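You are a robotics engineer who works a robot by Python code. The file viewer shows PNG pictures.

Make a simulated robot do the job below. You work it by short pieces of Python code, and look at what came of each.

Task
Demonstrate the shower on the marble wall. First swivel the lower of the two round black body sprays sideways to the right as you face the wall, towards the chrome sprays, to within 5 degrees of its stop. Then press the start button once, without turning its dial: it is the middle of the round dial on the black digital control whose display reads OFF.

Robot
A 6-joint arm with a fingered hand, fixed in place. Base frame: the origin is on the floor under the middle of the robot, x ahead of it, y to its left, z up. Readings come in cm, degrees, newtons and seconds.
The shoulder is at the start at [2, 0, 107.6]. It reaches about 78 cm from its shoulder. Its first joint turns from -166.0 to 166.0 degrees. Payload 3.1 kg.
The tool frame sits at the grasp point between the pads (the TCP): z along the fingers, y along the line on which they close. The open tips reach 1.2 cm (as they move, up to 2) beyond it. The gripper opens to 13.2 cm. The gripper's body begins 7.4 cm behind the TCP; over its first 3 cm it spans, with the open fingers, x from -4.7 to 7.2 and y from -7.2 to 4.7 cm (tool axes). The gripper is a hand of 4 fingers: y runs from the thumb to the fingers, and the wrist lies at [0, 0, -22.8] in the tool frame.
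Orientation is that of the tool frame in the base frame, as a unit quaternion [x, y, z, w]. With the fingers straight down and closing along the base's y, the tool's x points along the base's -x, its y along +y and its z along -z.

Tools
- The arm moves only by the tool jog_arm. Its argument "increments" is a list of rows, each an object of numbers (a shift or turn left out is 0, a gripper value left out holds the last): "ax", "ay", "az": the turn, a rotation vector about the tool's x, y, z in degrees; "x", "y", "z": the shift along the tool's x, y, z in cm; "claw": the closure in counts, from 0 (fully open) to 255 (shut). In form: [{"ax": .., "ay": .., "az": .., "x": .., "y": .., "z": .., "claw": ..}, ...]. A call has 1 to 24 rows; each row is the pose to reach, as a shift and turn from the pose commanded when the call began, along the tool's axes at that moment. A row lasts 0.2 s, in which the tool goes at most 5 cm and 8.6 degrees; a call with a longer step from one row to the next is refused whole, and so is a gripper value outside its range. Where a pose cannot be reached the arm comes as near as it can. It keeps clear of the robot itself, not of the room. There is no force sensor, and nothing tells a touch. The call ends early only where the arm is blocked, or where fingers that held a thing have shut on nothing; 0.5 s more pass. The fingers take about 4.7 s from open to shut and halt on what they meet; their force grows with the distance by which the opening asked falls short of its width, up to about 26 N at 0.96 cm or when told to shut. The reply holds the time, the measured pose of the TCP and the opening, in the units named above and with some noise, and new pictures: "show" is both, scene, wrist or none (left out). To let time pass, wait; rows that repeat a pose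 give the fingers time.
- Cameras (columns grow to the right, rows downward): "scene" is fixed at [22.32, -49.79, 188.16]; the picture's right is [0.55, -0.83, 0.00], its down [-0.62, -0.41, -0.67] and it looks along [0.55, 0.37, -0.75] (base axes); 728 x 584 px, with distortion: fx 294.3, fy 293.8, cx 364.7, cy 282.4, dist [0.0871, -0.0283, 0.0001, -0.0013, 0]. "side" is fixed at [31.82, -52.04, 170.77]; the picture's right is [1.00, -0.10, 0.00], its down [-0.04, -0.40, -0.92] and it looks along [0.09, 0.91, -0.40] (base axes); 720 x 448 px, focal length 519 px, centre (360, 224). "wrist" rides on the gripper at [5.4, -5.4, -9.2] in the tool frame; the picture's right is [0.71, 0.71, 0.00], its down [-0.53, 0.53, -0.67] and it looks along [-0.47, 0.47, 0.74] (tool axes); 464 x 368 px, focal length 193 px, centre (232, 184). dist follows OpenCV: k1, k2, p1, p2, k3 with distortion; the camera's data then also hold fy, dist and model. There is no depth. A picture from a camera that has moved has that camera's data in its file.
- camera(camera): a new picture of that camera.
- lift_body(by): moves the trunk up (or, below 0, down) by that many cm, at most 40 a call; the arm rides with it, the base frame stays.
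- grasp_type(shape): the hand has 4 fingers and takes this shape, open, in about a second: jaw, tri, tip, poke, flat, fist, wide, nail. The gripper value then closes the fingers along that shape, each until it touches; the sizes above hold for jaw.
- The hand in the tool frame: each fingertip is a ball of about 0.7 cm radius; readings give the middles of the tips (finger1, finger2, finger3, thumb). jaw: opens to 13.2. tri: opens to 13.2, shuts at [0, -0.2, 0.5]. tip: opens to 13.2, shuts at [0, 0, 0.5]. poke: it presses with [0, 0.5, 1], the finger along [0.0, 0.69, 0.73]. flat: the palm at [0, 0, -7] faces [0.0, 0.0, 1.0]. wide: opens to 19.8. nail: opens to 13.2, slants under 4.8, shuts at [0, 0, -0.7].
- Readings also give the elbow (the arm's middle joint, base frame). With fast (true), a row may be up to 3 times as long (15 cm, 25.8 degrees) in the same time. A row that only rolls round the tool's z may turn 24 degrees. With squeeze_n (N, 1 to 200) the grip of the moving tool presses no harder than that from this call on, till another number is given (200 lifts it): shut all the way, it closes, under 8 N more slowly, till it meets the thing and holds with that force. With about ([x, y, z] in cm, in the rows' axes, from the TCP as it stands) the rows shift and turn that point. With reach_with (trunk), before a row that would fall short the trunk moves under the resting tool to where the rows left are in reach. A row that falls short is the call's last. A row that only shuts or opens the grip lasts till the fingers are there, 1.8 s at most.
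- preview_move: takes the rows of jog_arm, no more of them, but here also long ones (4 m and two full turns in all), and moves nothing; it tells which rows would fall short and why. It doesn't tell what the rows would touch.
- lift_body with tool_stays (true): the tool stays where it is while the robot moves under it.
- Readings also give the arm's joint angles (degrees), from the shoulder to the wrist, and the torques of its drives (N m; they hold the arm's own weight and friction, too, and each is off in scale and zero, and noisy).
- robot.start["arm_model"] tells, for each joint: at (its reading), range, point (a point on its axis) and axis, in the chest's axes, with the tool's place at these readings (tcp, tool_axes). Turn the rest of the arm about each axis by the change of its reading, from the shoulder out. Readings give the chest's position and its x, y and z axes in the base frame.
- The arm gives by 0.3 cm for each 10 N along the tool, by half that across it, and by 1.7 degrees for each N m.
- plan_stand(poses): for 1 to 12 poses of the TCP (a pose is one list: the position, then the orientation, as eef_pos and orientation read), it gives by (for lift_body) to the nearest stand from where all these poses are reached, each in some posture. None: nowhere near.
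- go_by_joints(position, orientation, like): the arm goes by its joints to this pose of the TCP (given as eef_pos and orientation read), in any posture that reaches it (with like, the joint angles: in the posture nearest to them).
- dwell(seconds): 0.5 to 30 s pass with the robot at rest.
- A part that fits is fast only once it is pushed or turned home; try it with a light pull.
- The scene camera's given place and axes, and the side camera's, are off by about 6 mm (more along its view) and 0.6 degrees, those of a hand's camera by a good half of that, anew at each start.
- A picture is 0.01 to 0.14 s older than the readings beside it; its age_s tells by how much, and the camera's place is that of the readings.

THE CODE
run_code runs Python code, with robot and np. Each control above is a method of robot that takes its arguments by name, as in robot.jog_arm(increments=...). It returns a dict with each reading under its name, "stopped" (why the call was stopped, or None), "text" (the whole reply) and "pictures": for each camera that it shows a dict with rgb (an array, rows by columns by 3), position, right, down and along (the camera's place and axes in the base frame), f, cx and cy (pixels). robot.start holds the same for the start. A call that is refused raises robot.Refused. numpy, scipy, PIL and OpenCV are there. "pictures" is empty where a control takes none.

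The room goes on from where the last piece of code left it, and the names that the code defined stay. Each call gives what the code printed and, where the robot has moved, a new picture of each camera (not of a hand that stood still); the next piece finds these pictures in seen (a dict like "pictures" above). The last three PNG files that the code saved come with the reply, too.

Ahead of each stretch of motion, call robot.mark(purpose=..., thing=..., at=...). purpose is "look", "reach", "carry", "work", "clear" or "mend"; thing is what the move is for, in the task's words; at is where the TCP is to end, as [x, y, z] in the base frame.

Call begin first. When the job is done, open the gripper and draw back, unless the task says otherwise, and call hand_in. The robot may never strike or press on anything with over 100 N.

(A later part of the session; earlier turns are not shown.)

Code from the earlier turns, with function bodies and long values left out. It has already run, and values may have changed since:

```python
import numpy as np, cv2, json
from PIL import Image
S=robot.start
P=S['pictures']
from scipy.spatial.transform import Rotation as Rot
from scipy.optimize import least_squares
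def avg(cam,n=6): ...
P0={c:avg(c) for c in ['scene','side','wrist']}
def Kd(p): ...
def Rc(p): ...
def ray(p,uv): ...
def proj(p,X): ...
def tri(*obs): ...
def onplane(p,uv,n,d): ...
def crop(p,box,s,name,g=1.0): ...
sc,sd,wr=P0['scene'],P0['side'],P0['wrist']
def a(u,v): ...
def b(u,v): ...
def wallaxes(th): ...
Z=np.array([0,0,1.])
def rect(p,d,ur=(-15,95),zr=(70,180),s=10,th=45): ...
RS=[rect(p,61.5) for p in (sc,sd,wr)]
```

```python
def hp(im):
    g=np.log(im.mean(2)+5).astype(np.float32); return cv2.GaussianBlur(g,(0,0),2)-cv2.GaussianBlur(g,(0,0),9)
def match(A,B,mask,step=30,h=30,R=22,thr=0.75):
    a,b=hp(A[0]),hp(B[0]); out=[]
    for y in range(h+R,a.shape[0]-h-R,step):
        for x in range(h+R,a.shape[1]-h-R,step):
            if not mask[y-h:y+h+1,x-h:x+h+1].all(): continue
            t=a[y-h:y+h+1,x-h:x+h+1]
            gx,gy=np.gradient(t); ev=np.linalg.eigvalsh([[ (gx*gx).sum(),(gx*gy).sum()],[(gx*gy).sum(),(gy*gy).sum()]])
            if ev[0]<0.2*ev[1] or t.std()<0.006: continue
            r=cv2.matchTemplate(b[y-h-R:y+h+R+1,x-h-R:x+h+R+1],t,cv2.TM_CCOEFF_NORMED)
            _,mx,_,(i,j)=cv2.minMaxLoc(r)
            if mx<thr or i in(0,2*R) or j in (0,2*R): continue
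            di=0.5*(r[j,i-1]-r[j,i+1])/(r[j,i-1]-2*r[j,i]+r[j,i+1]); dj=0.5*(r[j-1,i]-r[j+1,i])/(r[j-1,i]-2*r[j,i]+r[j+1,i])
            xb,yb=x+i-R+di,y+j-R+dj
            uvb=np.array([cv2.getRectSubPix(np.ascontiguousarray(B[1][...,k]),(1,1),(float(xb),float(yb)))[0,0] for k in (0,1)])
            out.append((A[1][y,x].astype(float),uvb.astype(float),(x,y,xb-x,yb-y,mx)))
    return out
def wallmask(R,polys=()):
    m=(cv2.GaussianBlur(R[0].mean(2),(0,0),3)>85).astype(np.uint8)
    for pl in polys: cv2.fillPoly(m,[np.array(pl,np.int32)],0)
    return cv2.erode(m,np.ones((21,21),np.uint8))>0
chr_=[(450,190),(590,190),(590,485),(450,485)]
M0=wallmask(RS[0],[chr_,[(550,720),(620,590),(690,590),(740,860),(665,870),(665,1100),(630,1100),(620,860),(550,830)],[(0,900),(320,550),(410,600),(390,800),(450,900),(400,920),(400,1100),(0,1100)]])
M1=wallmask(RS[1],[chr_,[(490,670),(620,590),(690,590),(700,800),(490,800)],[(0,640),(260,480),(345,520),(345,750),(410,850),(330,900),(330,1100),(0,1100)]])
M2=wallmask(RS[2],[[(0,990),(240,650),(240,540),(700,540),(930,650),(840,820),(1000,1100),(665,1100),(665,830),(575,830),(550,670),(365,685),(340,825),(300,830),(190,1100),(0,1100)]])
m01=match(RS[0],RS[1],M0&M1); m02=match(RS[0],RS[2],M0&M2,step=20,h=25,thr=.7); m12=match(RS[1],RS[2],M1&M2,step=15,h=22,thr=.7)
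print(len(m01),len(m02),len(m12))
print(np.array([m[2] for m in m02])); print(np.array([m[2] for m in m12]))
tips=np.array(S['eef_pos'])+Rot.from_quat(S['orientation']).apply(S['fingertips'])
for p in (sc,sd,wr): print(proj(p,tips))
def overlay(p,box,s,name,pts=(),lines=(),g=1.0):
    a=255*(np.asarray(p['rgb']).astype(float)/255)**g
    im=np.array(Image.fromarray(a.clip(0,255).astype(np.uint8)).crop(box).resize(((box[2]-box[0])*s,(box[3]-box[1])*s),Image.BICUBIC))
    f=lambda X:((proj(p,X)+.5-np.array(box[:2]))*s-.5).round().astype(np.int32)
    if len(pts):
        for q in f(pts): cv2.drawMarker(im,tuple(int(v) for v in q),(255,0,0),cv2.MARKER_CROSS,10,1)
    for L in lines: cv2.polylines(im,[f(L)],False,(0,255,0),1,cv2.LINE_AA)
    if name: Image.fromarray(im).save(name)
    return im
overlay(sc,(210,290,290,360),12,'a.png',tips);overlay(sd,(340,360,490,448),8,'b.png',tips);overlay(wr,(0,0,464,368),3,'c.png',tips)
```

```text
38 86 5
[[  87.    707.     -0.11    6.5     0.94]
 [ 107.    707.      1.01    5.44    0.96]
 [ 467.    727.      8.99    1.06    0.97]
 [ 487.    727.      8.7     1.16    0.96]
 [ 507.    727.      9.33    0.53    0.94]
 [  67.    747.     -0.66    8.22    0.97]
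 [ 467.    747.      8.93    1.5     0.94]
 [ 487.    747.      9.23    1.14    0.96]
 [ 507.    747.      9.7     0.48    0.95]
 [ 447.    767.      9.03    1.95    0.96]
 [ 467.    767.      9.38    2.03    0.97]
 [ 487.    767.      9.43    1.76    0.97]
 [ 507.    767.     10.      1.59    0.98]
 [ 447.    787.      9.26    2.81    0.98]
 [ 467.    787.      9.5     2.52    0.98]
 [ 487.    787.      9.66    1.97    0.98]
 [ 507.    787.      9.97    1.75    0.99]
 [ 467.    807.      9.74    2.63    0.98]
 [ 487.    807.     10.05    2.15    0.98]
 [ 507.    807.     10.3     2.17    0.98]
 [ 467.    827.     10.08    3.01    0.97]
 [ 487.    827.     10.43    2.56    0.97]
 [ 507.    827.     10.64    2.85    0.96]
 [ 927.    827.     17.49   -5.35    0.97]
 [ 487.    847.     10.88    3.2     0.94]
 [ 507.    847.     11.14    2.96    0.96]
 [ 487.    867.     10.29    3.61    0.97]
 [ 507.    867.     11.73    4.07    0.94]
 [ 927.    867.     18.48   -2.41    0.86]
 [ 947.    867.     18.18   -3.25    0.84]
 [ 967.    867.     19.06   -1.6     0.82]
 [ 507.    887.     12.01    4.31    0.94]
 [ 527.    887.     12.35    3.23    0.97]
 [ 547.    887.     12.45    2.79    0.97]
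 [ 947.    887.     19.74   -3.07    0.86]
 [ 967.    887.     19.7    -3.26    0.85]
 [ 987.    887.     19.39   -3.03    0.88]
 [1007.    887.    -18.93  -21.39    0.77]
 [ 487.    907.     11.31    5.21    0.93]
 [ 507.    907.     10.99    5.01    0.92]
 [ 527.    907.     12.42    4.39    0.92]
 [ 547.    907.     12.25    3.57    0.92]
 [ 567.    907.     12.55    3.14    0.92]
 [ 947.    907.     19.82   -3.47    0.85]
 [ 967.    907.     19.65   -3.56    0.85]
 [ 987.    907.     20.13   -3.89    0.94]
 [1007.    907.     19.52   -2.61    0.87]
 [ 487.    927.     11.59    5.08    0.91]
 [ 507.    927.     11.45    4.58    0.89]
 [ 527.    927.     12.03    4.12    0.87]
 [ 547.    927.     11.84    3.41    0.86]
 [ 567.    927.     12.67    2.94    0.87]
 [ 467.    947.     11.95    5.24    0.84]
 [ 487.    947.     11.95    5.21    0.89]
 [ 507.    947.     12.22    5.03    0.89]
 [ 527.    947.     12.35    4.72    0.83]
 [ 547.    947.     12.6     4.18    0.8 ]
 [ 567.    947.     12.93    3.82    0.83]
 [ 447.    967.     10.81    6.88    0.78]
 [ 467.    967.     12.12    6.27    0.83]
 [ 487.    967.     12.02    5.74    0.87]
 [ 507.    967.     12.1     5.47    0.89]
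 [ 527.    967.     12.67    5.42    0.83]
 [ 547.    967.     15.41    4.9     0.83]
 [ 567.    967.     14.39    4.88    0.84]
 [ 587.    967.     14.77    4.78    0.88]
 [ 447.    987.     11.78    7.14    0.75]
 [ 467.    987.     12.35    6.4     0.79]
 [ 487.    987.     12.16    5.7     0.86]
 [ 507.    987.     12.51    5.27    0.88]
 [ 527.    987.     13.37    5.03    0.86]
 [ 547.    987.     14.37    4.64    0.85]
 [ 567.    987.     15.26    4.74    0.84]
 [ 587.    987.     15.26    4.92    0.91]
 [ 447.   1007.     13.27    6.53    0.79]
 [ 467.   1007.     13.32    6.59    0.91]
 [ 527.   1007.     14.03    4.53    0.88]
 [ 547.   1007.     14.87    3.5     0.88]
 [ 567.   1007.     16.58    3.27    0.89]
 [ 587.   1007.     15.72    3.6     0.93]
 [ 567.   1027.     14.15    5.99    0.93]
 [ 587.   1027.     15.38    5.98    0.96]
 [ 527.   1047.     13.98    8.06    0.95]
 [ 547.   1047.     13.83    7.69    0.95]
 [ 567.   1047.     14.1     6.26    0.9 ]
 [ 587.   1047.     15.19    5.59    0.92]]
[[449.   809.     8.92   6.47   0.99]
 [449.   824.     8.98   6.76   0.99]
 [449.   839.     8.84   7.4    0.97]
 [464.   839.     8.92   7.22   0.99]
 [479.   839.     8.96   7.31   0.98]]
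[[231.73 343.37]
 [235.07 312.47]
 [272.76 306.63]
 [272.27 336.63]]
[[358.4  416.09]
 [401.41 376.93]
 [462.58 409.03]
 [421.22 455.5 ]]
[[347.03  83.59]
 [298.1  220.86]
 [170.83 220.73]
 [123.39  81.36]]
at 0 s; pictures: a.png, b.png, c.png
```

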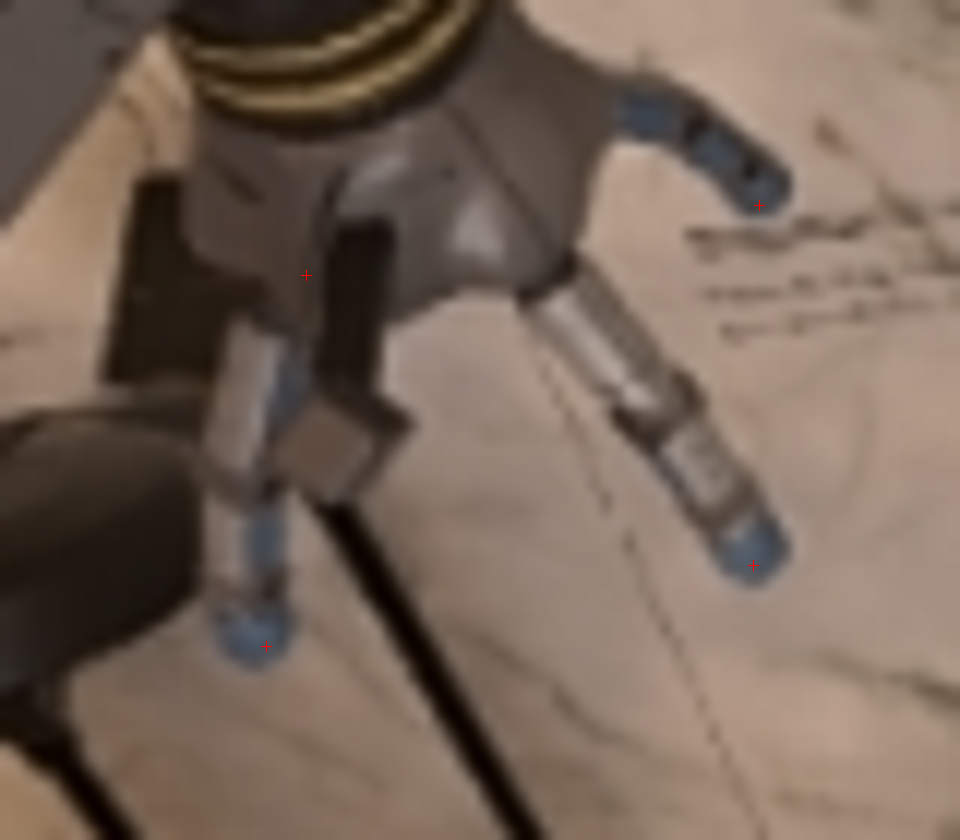

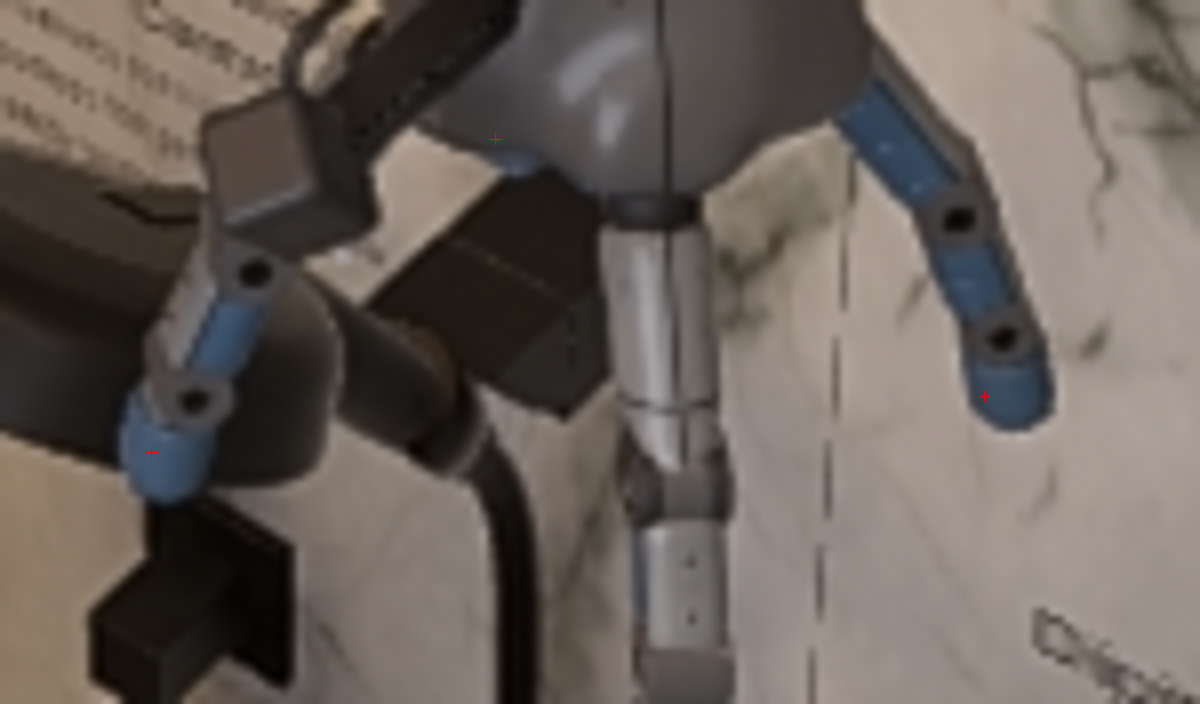

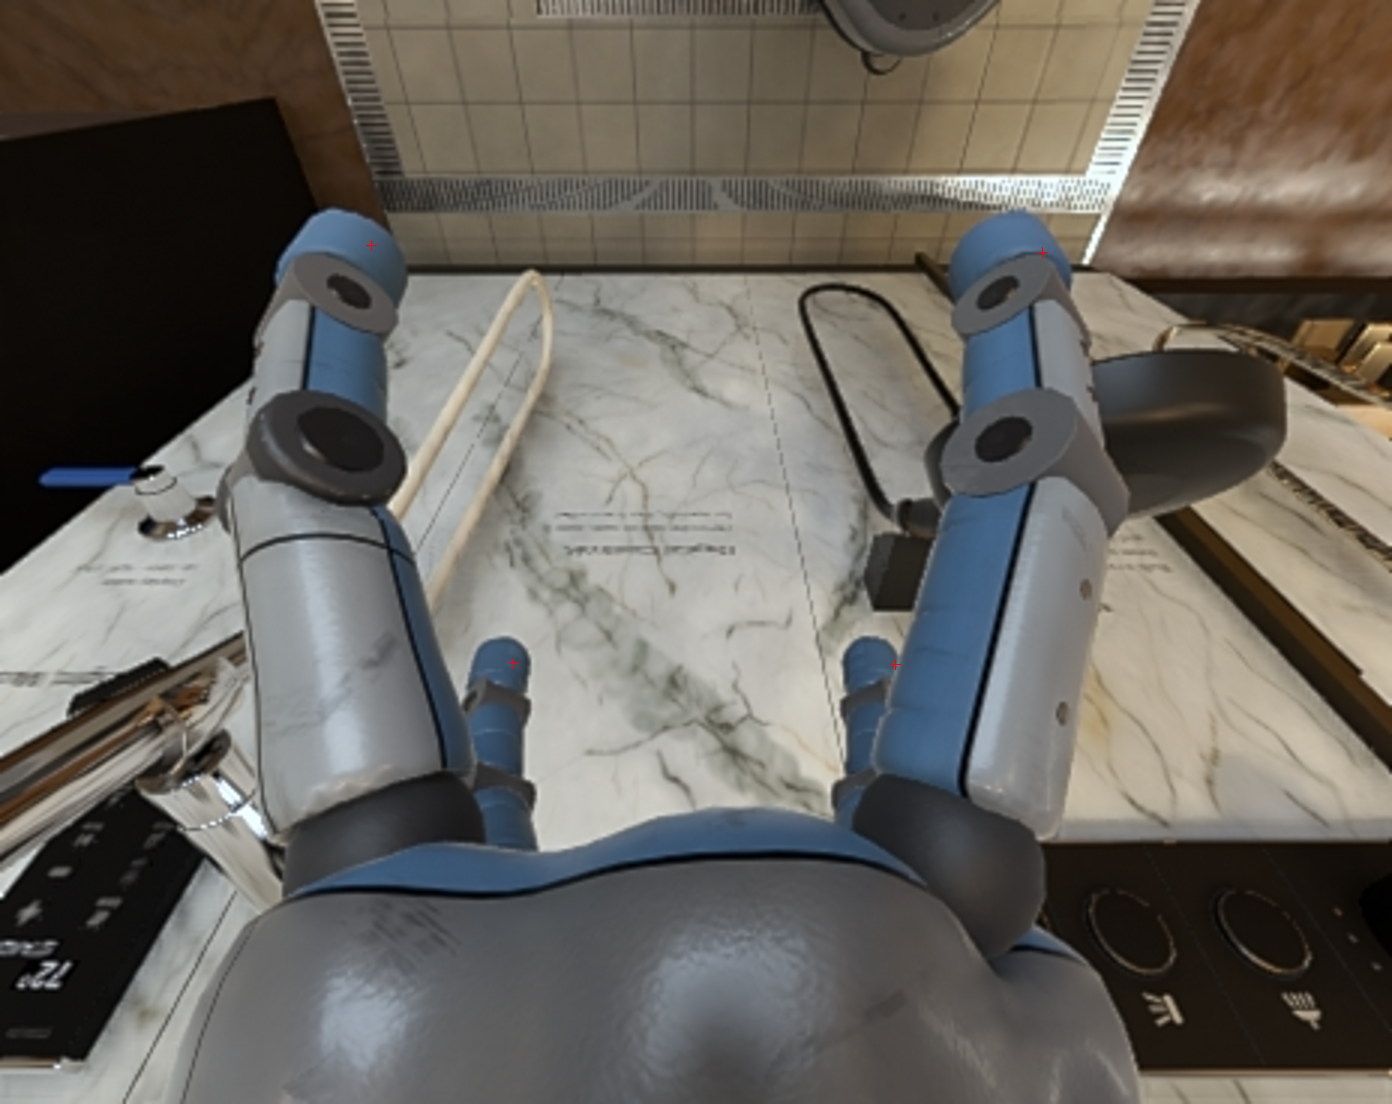

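```python
sc['name']='scene';sd['name']='side';wr['name']='wrist'
IDX={'scene':0,'side':1,'wrist':2}
def corr(p,x,extra=None):
    c=x[6*IDX[p['name']]:][:6].copy()
    if extra is not None: c=c+extra
    R=Rc(p); q=dict(p); q['position']=np.array(p['position'])+R.T@c[:3]
    R2=Rot.from_rotvec(np.radians(c[3:])).as_matrix().T@R
    q['right'],q['down'],q['along']=R2; return q
def rays(p,uv):
    K,d=Kd(p); x=cv2.undistortPoints(np.array(uv,float).reshape(-1,1,2),K,d)[:,0]
    return np.c_[x,np.ones(len(x))]@Rc(p)
def onpl(p,uv,n,d):
    v=rays(p,uv);o=p['position']; return o+v*((d-n@o)/(v@n))[:,None]
pairs=[(sc,sd,m01),(sc,wr,[m for m in m02 if m[2][2]>-10][::2]),(sd,wr,m12)]
def un(box,s,u,v): return np.array([box[0]+(u+.5)/s-.5,box[1]+(v+.5)/s-.5])
known=[(sc,tips[0],un((210,290),12,254,640),.8),(sc,tips[2],un((210,290),12,762,187),.8),(sc,tips[3],un((210,290),12,755,556),.8),
(sd,tips[0],un((340,360),8,163,465),1),(sd,tips[2],un((340,360),8,1011,395),1),
(wr,tips[0],un((0,0),3,1012,255),3),(wr,tips[1],un((0,0),3,870,660),1.5),(wr,tips[2],un((0,0),3,501,661),1.5),(wr,tips[3],un((0,0),3,342,254),3)]
def BA(x0):
    def res(x):
        r=[x[:6]/[.5,.5,.8,.5,.5,.5],x[6:12]/[.5,.5,.8,.5,.5,.5],x[12:18]/[.3,.3,.4,.3,.3,.3]]
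        U,N=wallaxes(x[18])
        for A,B,m in pairs:
            X=onpl(corr(A,x),[k[0] for k in m],N,x[19]); r.append(((proj(corr(B,x),X)-np.array([k[1] for k in m]))/0.5).ravel())
        for p,X,uv,s in known: r.append((proj(corr(p,x),X)[0]-uv)/s)
        return np.concatenate(r)
    o=least_squares(res,x0,loss='soft_l1',f_scale=2,diff_step=None,jac='3-point')
    sdv=np.sqrt(np.diag(np.linalg.inv(o.jac.T@o.jac)))
    print(o.x[:18].reshape(3,6),o.x[18:],'sd',sdv[18:],'rms',np.sqrt((o.fun**2).mean())); print(o.fun[-2*len(known):])
    return o.x
X0=BA(np.r_[np.zeros(18),45,61.5])
TH,D=X0[18:]; U,N=wallaxes(TH)
def W(X): X=np.array(X); return np.stack([X@U,D-X@N,X[...,2]],-1)
def B_(u,h,z): return u*U+(D-h)*N+z*Z
scc,sdc,wrc=[corr(p,X0) for p in (sc,sd,wr)]
for n,x,y in [('up face',a(310,322),b(268,302)),('low face',a(303,880),b(588,742)),('vein',a(706,210),b(603,108)),('dial',un((280,0),3,636,936),un((0,0),3,757,767)),('white',un((280,0),3,911,1029),un((0,0),3,896,743))]:
    X,e=tri((sdc,x),(scc,y)); print(n,X,W(X),e)
crop(sd,(340,150,404,214),16,'a.png',.55);crop(sc,(96,188,156,248),16,'b.png',.55)
```

```text
[[-0.35  0.26  0.42  0.11  0.07 -0.46]
 [-0.07 -0.06  0.62 -0.15  0.06  0.55]
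 [ 0.38  0.03 -0.22 -0.17  0.4   0.11]] [45.31 59.91] sd [0.24 0.3 ] rms 0.40441526378742143
[ 0.83 -0.77 -0.16  0.7  -0.29 -0.08  0.29 -0.95 -0.83 -0.41 -0.91  0.1
  0.93 -0.28 -0.69 -0.32  0.66 -0.64]
up face [ 41.35  37.35 153.28] [  3.13   4.28 153.28] [array([ 0.2, -0.1]), array([-0.1,  0.2])]
low face [ 41.05  37.16 138.93] [  3.05   4.63 138.93] [array([ 0.1, -0.1]), array([-0.1,  0.1])]
vein [ 50.44  34.53 156.18] [ 11.57  -0.11 156.18] [array([ 0.1, -0. ]), array([-0.,  0.])]
dial [ 60.8   19.67 121.74] [ 29.39   3.17 121.74] [array([-0.1,  0. ]), array([ 0., -0.])]
white [ 72.6   10.94 120.93] [ 43.92   1.08 120.93] [array([ 0.4, -0.1]), array([-0.1,  0.1])]
at 0 s; pictures: a.png, b.png
```

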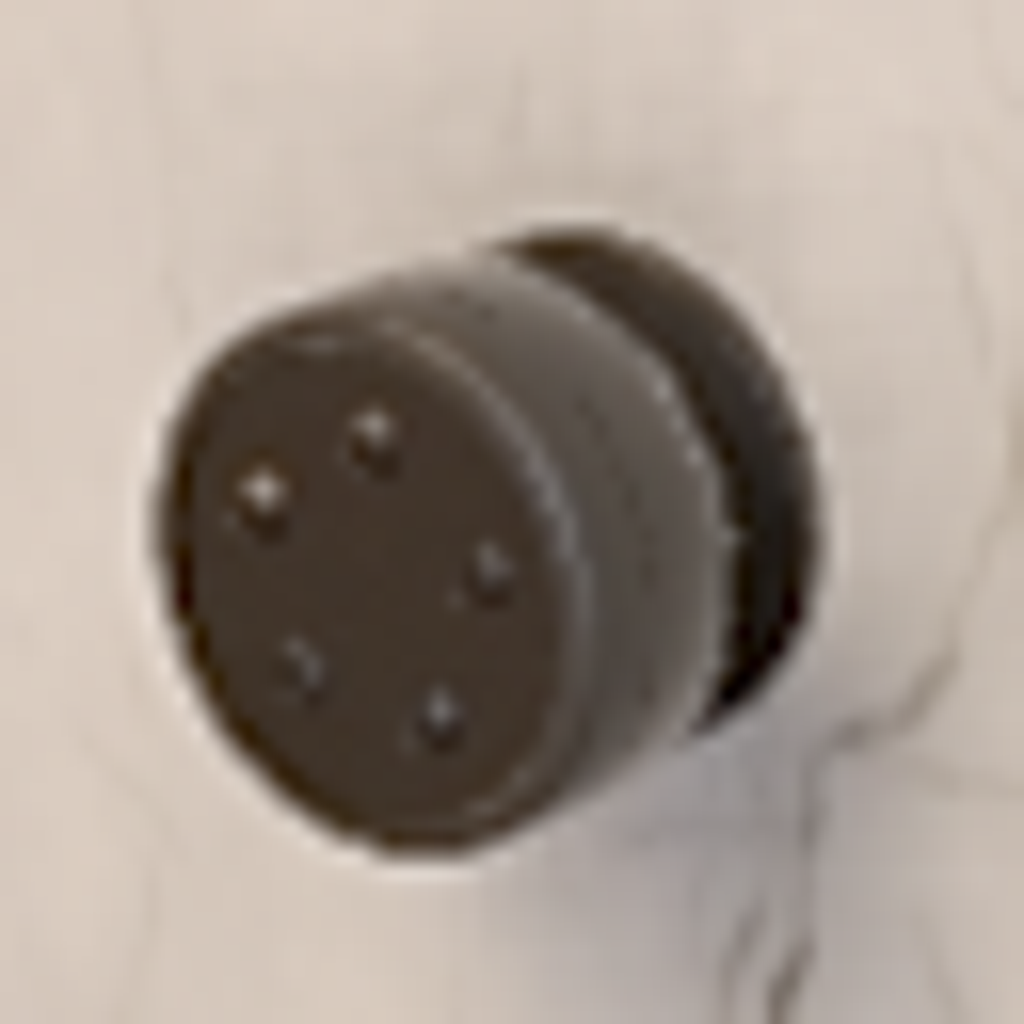

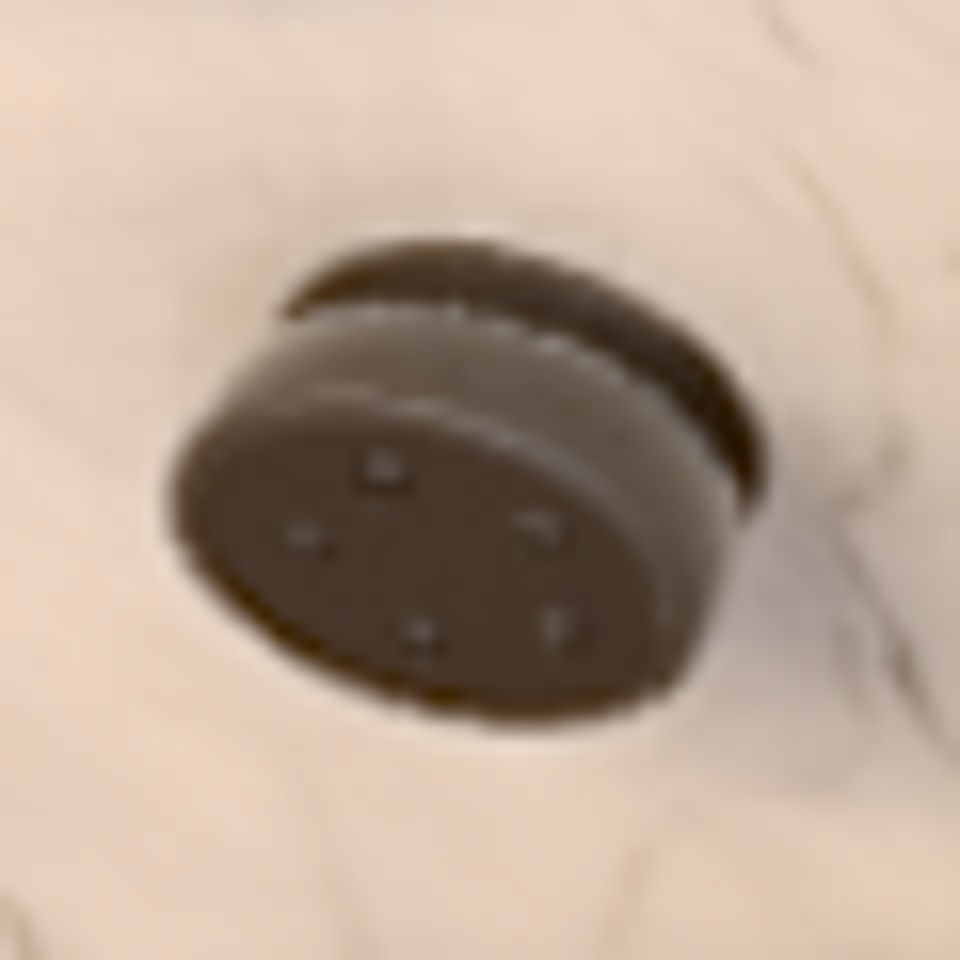

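```python
def headR(psi,pit=0):
    # columns: right, up, outward normal; psi>0 = faces right
    return Rot.from_rotvec(np.radians(psi)*Z).as_matrix()@Rot.from_rotvec(np.radians(pit)*U).as_matrix()@np.c_[U,Z,-N]
def circ(C,R,r,n=90):
    t=np.linspace(0,2*np.pi,n+1); return C+r*(np.outer(np.cos(t),R[:,0])+np.outer(np.sin(t),R[:,1]))
def sdist(pts,poly):
    h=cv2.convexHull(poly.astype(np.float32),returnPoints=False)[:,0]; q=poly[h]
    e=np.roll(q,-1,0)-q; L=np.linalg.norm(e,axis=1); k=L>1e-6; q,e=q[k],e[k]/L[k,None]
    n=np.c_[e[:,1],-e[:,0]]; n*=np.sign(((q-q.mean(0))*n).sum(1))[:,None]
    return (pts@n.T-(q*n).sum(1)).max(1)
def sil(p,box,thr=None,s=8):
    g=np.asarray(p['rgb'],np.float32)[box[1]:box[3],box[0]:box[2]].mean(2); g=cv2.resize(g,None,fx=s,fy=s,interpolation=cv2.INTER_CUBIC)
    thr=thr or (np.median(g[g>80])+20)/2
    c=max(cv2.findContours((g<thr).astype(np.uint8),cv2.RETR_EXTERNAL,cv2.CHAIN_APPROX_NONE)[0],key=cv2.contourArea)[::10,0]
    return (c+.5)/s-.5+np.array(box[:2])
sils=[(sdc,sil(sd,(340,150,404,214))),(scc,sil(sc,(100,195,152,242)))]
noz=[(sdc,[un((340,150),16,*q) for q in [(376,440),(490,575),(438,720),(303,670),(263,500)]]),(scc,[un((96,188),16,*q) for q in [(387,475),(540,530),(566,630),(424,637),(310,542)]])]
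back=[(sdc,np.array([un((340,150),16,*q) for q in [(540,275),(620,335),(700,440),(730,540),(720,660)]])),(scc,np.array([un((96,188),16,*q) for q in [(360,306),(460,308),(560,343),(660,410),(725,490)]]))]
def model(x):
    uf,hf,zf,psi,pit,r,L,ub,zb,rb,hb,rn=x
    R=headR(psi,pit); F=B_(uf,hf,zf)
    t=np.radians(90-72*np.arange(5)); nz=F+0.08*R[:,2]+rn*(np.outer(np.cos(t),R[:,0])+np.outer(np.sin(t),R[:,1]))
    return [circ(F,R,r-.15),circ(F-.2*R[:,2],R,r),circ(F-L*R[:,2],R,r)],[circ(B_(ub,0,zb),headR(0),rb),circ(B_(ub,hb,zb),headR(0),rb)],nz
def res(x):
    H,Bs,nz=model(x); r=[]
    for p,s in sils: r.append(np.minimum(sdist(s,proj(p,np.vstack(H))),sdist(s,proj(p,np.vstack(Bs)))))
    for p,q in noz: r.append(2*(proj(p,nz)-q).ravel())
    for p,q in back: r.append(2*sdist(q,proj(p,H[2])))
    r.append([(x[10]-.5)*3])
    return np.concatenate(r)
o=least_squares(res,[3,4.6,139,0,0,3,2.4,3,139,2.8,.5,1.7],loss='soft_l1',f_scale=.5); XS=o.x; print(XS,np.sqrt((o.fun**2).mean()))
H,Bs,nz=model(XS)
overlay(sdc,(340,150,404,214),14,'a.png',nz,H+Bs,.55);overlay(scc,(96,188,156,248),14,'b.png',nz,H+Bs,.55)
```

```text
[  2.98   4.49 138.71   3.45  -3.7    3.26   2.3    2.88 138.56   3.18
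   0.47   1.66] 0.35369130508341895
at 0 s; pictures: a.png, b.png
```

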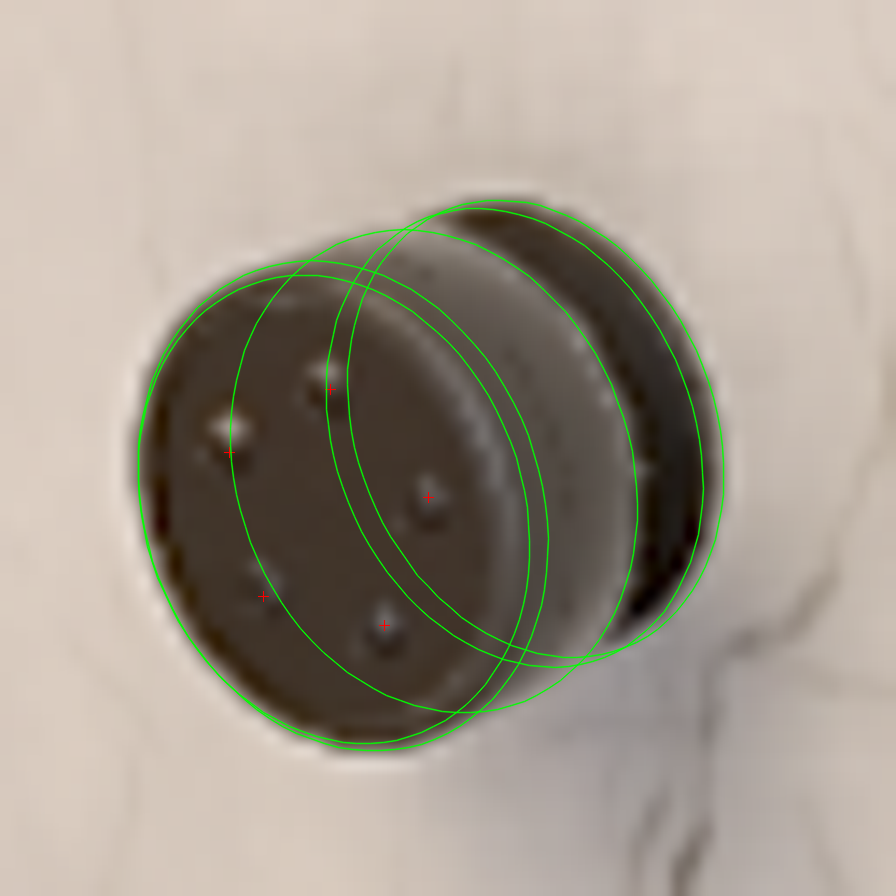

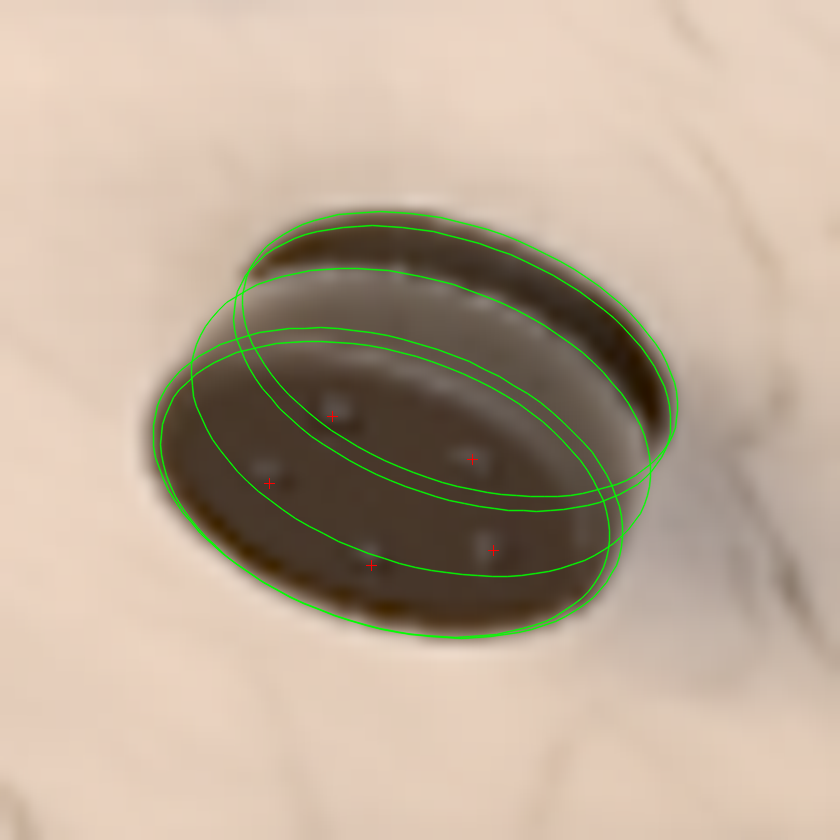

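```python
from scipy.spatial.transform import Slerp
AM=S['arm_model']
def fk(q,chest=np.array(S['chest position']),full=False):
    R=np.eye(3);t=np.zeros(3);ax=[];pt=[]
    for i in range(7):
        a_=np.array(AM['axis'][i]);p_=np.array(AM['point'][i])
        ax.append(R@a_);pt.append(R@p_+t+chest)
        if not a_.any(): continue
        Ri=Rot.from_rotvec(a_/np.linalg.norm(a_)*np.radians(q[i]-AM['at'][i])).as_matrix()
        t=t+R@(p_-Ri@p_);R=R@Ri
    o=(R@AM['tcp']+t+chest,R@np.array(AM['tool_axes']).T)
    return o+(np.array(ax),np.array(pt)) if full else o
def ik(p,R,q0,dz=0):
    def f(q):
        a_,b_=fk(q); return np.r_[a_+[0,0,dz]-p,20*Rot.from_matrix(b_@R.T).as_rotvec(),1e-4*(q-q0)]
    return least_squares(f,np.array(q0,float)).x
r=robot.camera(camera='wrist'); print(r['text'])
CP=np.array(S['eef_pos'],float); CR=Rot.from_quat(S['orientation']).as_matrix()
def rows(poses,claws=None):
    out=[]
    for i,(p,R) in enumerate(poses):
        d=CR.T@(p-CP); w=np.degrees(Rot.from_matrix(CR.T@R).as_rotvec())
        e=dict(x=d[0],y=d[1],z=d[2],ax=w[0],ay=w[1],az=w[2]); e={k:float(v) for k,v in e.items()}
        if claws is not None: e['claw']=int(round(claws[i]))
        out.append(e)
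    return out
LOG=[]
def go(poses,claws=None,**k):
    global CP,CR
    r=robot.jog_arm(increments=rows(poses,claws),**k); CP,CR=poses[-1]; LOG.append(r)
    print(r['text']); Rm=Rot.from_quat(r['orientation']).as_matrix()
    print('wall coords',W(r['eef_pos']),'cmd',W(CP),'rot err',np.degrees(Rot.from_matrix(Rm@CR.T).as_rotvec())); return r
# tool: z into wall, camera diagonal (+x,-y) down
def toolR(psi=0,down=0,roll=0):
    z=N; c=-Z; e=np.cross(z,c); R=np.c_[(c+e)/2**.5,(-c+e)/2**.5,z]
    return Rot.from_rotvec(np.radians(psi)*Z).as_matrix()@Rot.from_rotvec(-np.radians(down)*U).as_matrix()@R@Rot.from_euler('z',roll,degrees=True).as_matrix()
def ease(n):
    v=np.minimum(1,np.minimum(np.arange(1,n+1),np.arange(n,0,-1))/3.); return np.cumsum(v)/v.sum()
def path(p0,R0,p1,R1,n,back=0,s=None):
    sl=Slerp([0,1],Rot.from_matrix([R0,R1])); o=[]
    for t in (ease(n) if s is None else s):
        R=sl(min(t,1)).as_matrix(); o.append(((1-t)*(p0-back*R0[:,2])+t*(p1-back*R1[:,2])+back*R[:,2],R))
    return o
for down,dz in [(0,0),(8,0),(0,-8)]:
    Rg=toolR(0,down); G=B_(2.95,3.8,138.65); pre=G-7*Rg[:,2]; piv=B_(2.9,1.8,138.6)
    P1=path(CP,CR,pre,Rg,15,22.8); P2=path(pre,Rg,G,Rg,3)
    P3=[(piv+Rot.from_rotvec(np.radians(a_)*Z).apply(G-piv),toolR(a_,down)) for a_ in (3,6,10,15,20,30,35)]
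    q=np.array(S['joint angles']); print(down,dz)
    for i,(p,R) in enumerate(P1+P2+P3):
        q=ik(p,R,q,dz)
        if i>11 or i%3==0: print(W(p),q.round())
    if dz==0: print(robot.preview_move(increments=rows(P1+P2[1:]+P3))['text'])
```

```text
taken
0 0
[ 29.33  26.94 118.94] [ -3.  32.  -0.  38.   2. 108. -86.]
[ 23.79  20.98 119.75] [ -8.  16.  -0.  64.  12.  83. -81.]
[ 17.55  15.31 123.28] [-16.   5.   0.  80.  22.  59. -80.]
[ 11.3   11.6  129.02] [-25.  -4.  -0.  91.  31.  36. -81.]
[  5.04  10.51 136.14] [-37. -10.  -0.  99.  46.  11. -91.]
[  3.65  10.67 137.81] [ -40.  -11.   -0.  100.   61.    6. -106.]
[  2.95  10.8  138.65] [ -42.  -11.   -0.  101.   85.    3. -130.]
[  2.95   9.05 138.65] [ -42.   -8.   -0.   97.   88.    3. -133.]
[  2.95   5.55 138.65] [ -42.   -0.   -0.   90.   80.    3. -124.]
[  2.95   3.8  138.65] [ -43.    3.   -0.   85.   68.    3. -113.]
[  3.05   3.79 138.65] [ -40.    4.   -0.   85.   82.    8. -127.]
[  3.16   3.78 138.65] [ -38.    4.   -0.   85.   85.   13. -130.]
[  3.3    3.76 138.65] [ -35.    5.   -0.   83.   86.   20. -131.]
[  3.47   3.72 138.65] [ -32.    7.   -0.   81.   86.   29. -131.]
[  3.63   3.66 138.65] [ -29.   10.   -0.   77.   86.   37. -131.]
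[  3.94   3.51 138.65] [ -24.   17.   -0.   68.   86.   52. -128.]
[  4.09   3.41 138.65] [ -22.   22.   -0.   61.   85.   59. -126.]
every row is in reach
fingertips at the last pose, as now bent (base frame): [[37.7, 38.6, 133.4], [37.7, 38.6, 143.6], [47.7, 36.9, 143.6], [47.8, 36.9, 133.3]]
8 0
[ 29.33  27.02 119.04] [ -3.  32.  -0.  38.   1. 109. -86.]
[ 23.79  21.61 120.46] [ -8.  17.  -0.  60.  11.  87. -81.]
[ 17.55  16.31 124.26] [-16.   6.   0.  74.  19.  67. -77.]
[ 11.3   12.52 130.  ] [-25.  -2.   0.  83.  23.  46. -73.]
[  5.04  10.79 137.09] [-37.  -8.   0.  89.  19.  24. -64.]
[  3.65  10.72 138.77] [-40.  -8.   0.  89.  14.  20. -59.]
[  2.95  10.73 139.62] [-42.  -9.   0.  90.  11.  17. -56.]
[  2.95   9.   139.38] [-42.  -5.   0.  87.  11.  17. -56.]
[  2.95   5.53 138.89] [-43.   2.   0.  80.  10.  16. -55.]
[  2.95   3.8  138.65] [-43.   5.   0.  76.   9.  17. -54.]
[  3.05   3.79 138.65] [-40.   6.   0.  76.  26.  18. -71.]
[  3.16   3.78 138.65] [-38.   6.   0.  75.  39.  21. -84.]
[  3.3    3.76 138.65] [-35.   7.   0.  74.  50.  26. -95.]
[  3.47   3.72 138.65] [ -32.    9.    0.   71.   59.   33. -104.]
[  3.63   3.66 138.65] [ -29.   12.    0.   68.   65.   41. -109.]
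[  3.94   3.51 138.65] [ -24.   20.    0.   56.   70.   55. -112.]
[  4.09   3.41 138.65] [ -22.   25.    0.   48.   71.   62. -112.]
every row is in reach
fingertips at the last pose, as now bent (base frame): [[37.6, 37.9, 133.4], [37.8, 39.3, 143.5], [47.8, 37.6, 143.5], [47.7, 36.2, 133.3]]
0 -8
[ 29.33  26.94 118.94] [ -3.  36.  -0.  14.   2. 122. -86.]
[ 23.79  20.98 119.75] [ -8.  35.  -0.  14.  14. 113. -74.]
[ 17.55  15.31 123.28] [-16.  50.  -0. -23.  21. 114. -59.]
[ 11.3   11.6  129.02] [-25.  55.  -0. -39.  18. 103. -50.]
[  5.04  10.51 136.14] [-37.  57.  -0. -48.   8.  88. -46.]
[  3.65  10.67 137.81] [-40.  58.  -0. -50.   5.  85. -46.]
[  2.95  10.8  138.65] [-42.  58.  -0. -51.   3.  83. -45.]
[  2.95   9.05 138.65] [-42.  58.  -0. -47.   3.  79. -46.]
[  2.95   5.55 138.65] [-42.  56.  -0. -38.   3.  71. -46.]
[  2.95   3.8  138.65] [-43.  55.  -0. -32.   3.  67. -46.]
[  3.05   3.79 138.65] [-40.  55.  -0. -32.   9.  67. -48.]
[  3.16   3.78 138.65] [-38.  55.  -0. -31.  14.  67. -51.]
[  3.3    3.76 138.65] [-35.  55.  -0. -29.  22.  66. -54.]
[  3.47   3.72 138.65] [-32.  54.  -0. -26.  32.  66. -59.]
[  3.63   3.66 138.65] [-29.  52.  -0. -21.  41.  65. -65.]
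[  3.94   3.51 138.65] [-24.  45.  -0.  -1.  60.  64. -82.]
[  4.09   3.41 138.65] [-22.  39.  -0.  14.  69.  64. -93.]
at 0 s; pictures: scene, wrist, side
```

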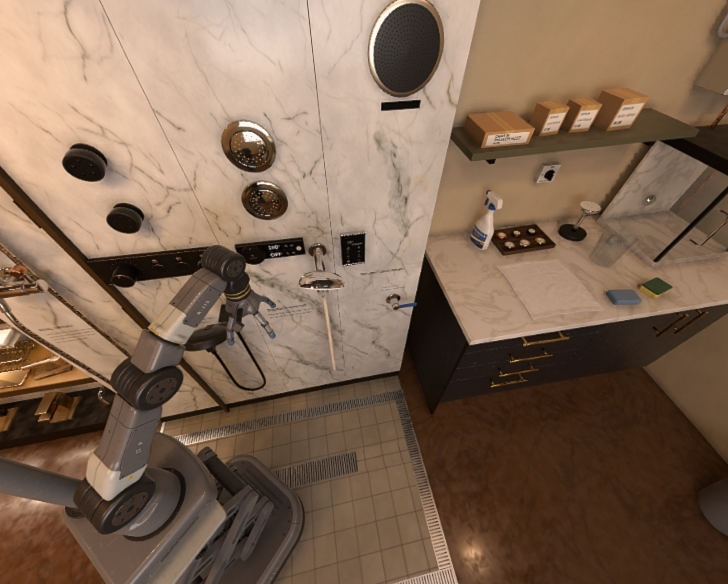

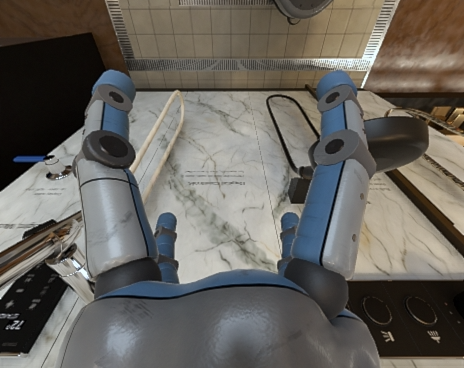

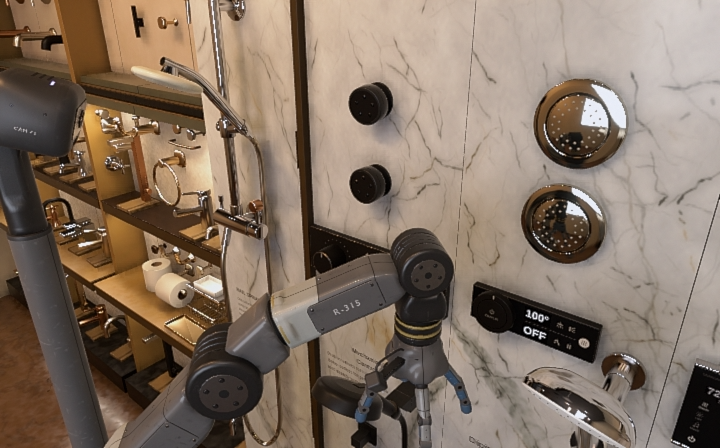

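```python
X,e=tri((sdc,(348,398)),(wrc,(378,146)),(scc,(205,338))); hs=W(X); print('black hand shower',hs,e)
DOWN=7
Rg=toolR(0,DOWN); G=B_(2.95,3.9,138.7); pre=G-6*Rg[:,2]
P1=path(CP,CR,pre,Rg,15,15)
tp=np.array([W(p+np.array(S['fingertips'])@R.T) for p,R in P1]); print(tp.min(1))
assert hs[2]<113
robot.mark(purpose='reach',thing='lower round black body spray',at=[float(v) for v in G])
r=go(P1,np.linspace(0,50,16)[1:])
```

```text
black hand shower [ 15.2   24.96 111.25] [array([-3.7, -2.7]), array([-4.6,  0.8]), array([1.5, 0.1])]
[[ 24.17  21.91 118.52]
 [ 22.79  20.64 118.6 ]
 [ 20.71  18.81 118.87]
 [ 18.62  17.09 119.35]
 [ 16.54  15.48 120.02]
 [ 14.46  14.02 120.9 ]
 [ 12.37  12.71 121.98]
 [ 10.29  11.58 123.25]
 [  8.2   10.62 124.7 ]
 [  6.12   9.85 126.32]
 [  4.03   9.27 128.1 ]
 [  1.94   8.9  130.02]
 [ -0.14   8.72 132.07]
 [ -1.54   8.71 133.49]
 [ -2.23   8.75 134.22]]
time: 4.2
eef_pos: [37.31, 33.52, 139.2]
orientation: [0.0, 0.75, 0.47, 0.466]
opening: 10.39
shape: jaw
fingertips: [[5.88, 0.04, 0.6], [0.04, 5.94, 0.6], [-5.83, 0.03, 0.61], [0.02, -5.99, 0.46]]
joint angles: [-41.8, -7.7, 0.0, 90.8, 14.1, 14.5, -58.8]
joint torques: [0.83, -4.28, 0.69, -5.8, 0.16, -0.98, -0.05]
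elbow: [1.85, -0.51, 135.35]
joints allow a turn about the tool's z of: [230.0, -110.0]
trunk travel left (down, up): [-20.0, 18.6]
chest position: [0.05, 0.01, 107.73]
chest axes: [[1.0, 0.0, -0.0002], [0.0, 1.0, -0.0005], [0.0002, 0.0005, 1.0]]
wall coords [  2.95   9.84 139.2 ] cmd [  2.95   9.86 139.43] rot err [ 0.07  0.27 -0.09]
at 4 s; pictures: scene, wrist, side
```

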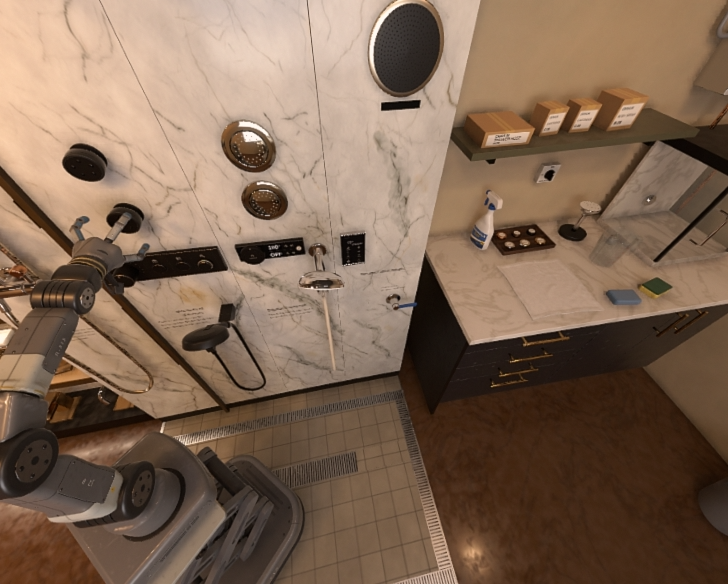

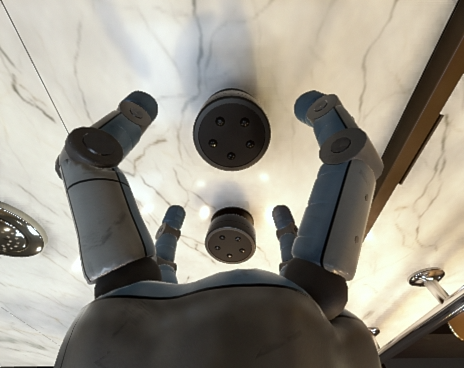

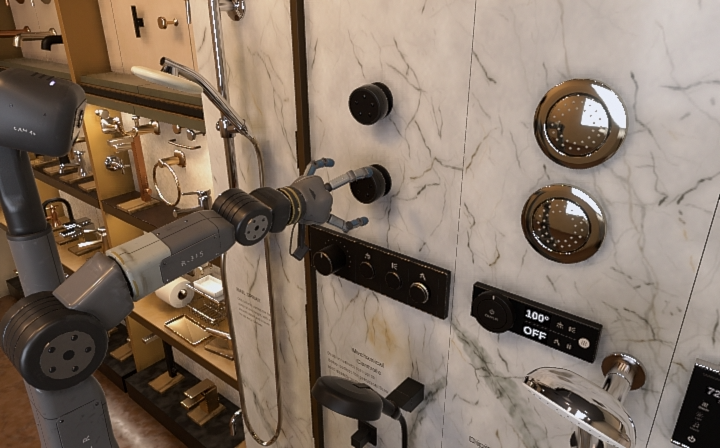

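```python
def avg(cam,n=6):
    ps=[robot.camera(camera=cam)['pictures'][cam] for i in range(n)]
    p=dict(ps[-1]); p['name']=cam
    for k in ['rgb','position','right','down','along']: p[k]=np.mean([np.asarray(q[k],float) for q in ps],0)
    return p
w1=avg('wrist');sd1=avg('side');sc1=avg('scene')
kw=dict(ur=(-20,50),zr=(120,185),th=TH)
Rw=rect(corr(w1,X0),D,**kw);Rs=rect(sdc,D,**kw);Rn=rect(scc,D,**kw)
Image.fromarray(np.hstack([Rw[0],Rs[0]]).astype(np.uint8)).save('a.png')
overlay(corr(w1,X0),(170,70,294,280),6,'b.png',nz,H+Bs,.6)
tips1=np.array(r['eef_pos'])+Rot.from_quat(r['orientation']).apply(r['fingertips'])
Image.fromarray(np.hstack([overlay(corr(sd1,X0),(300,145,400,245),8,None,tips1,g=.7),overlay(corr(sc1,X0),(60,185,160,285),8,None,tips1,g=.7)])).save('c.png')
```

```text
at 4 s; pictures: a.png, b.png, c.png
```

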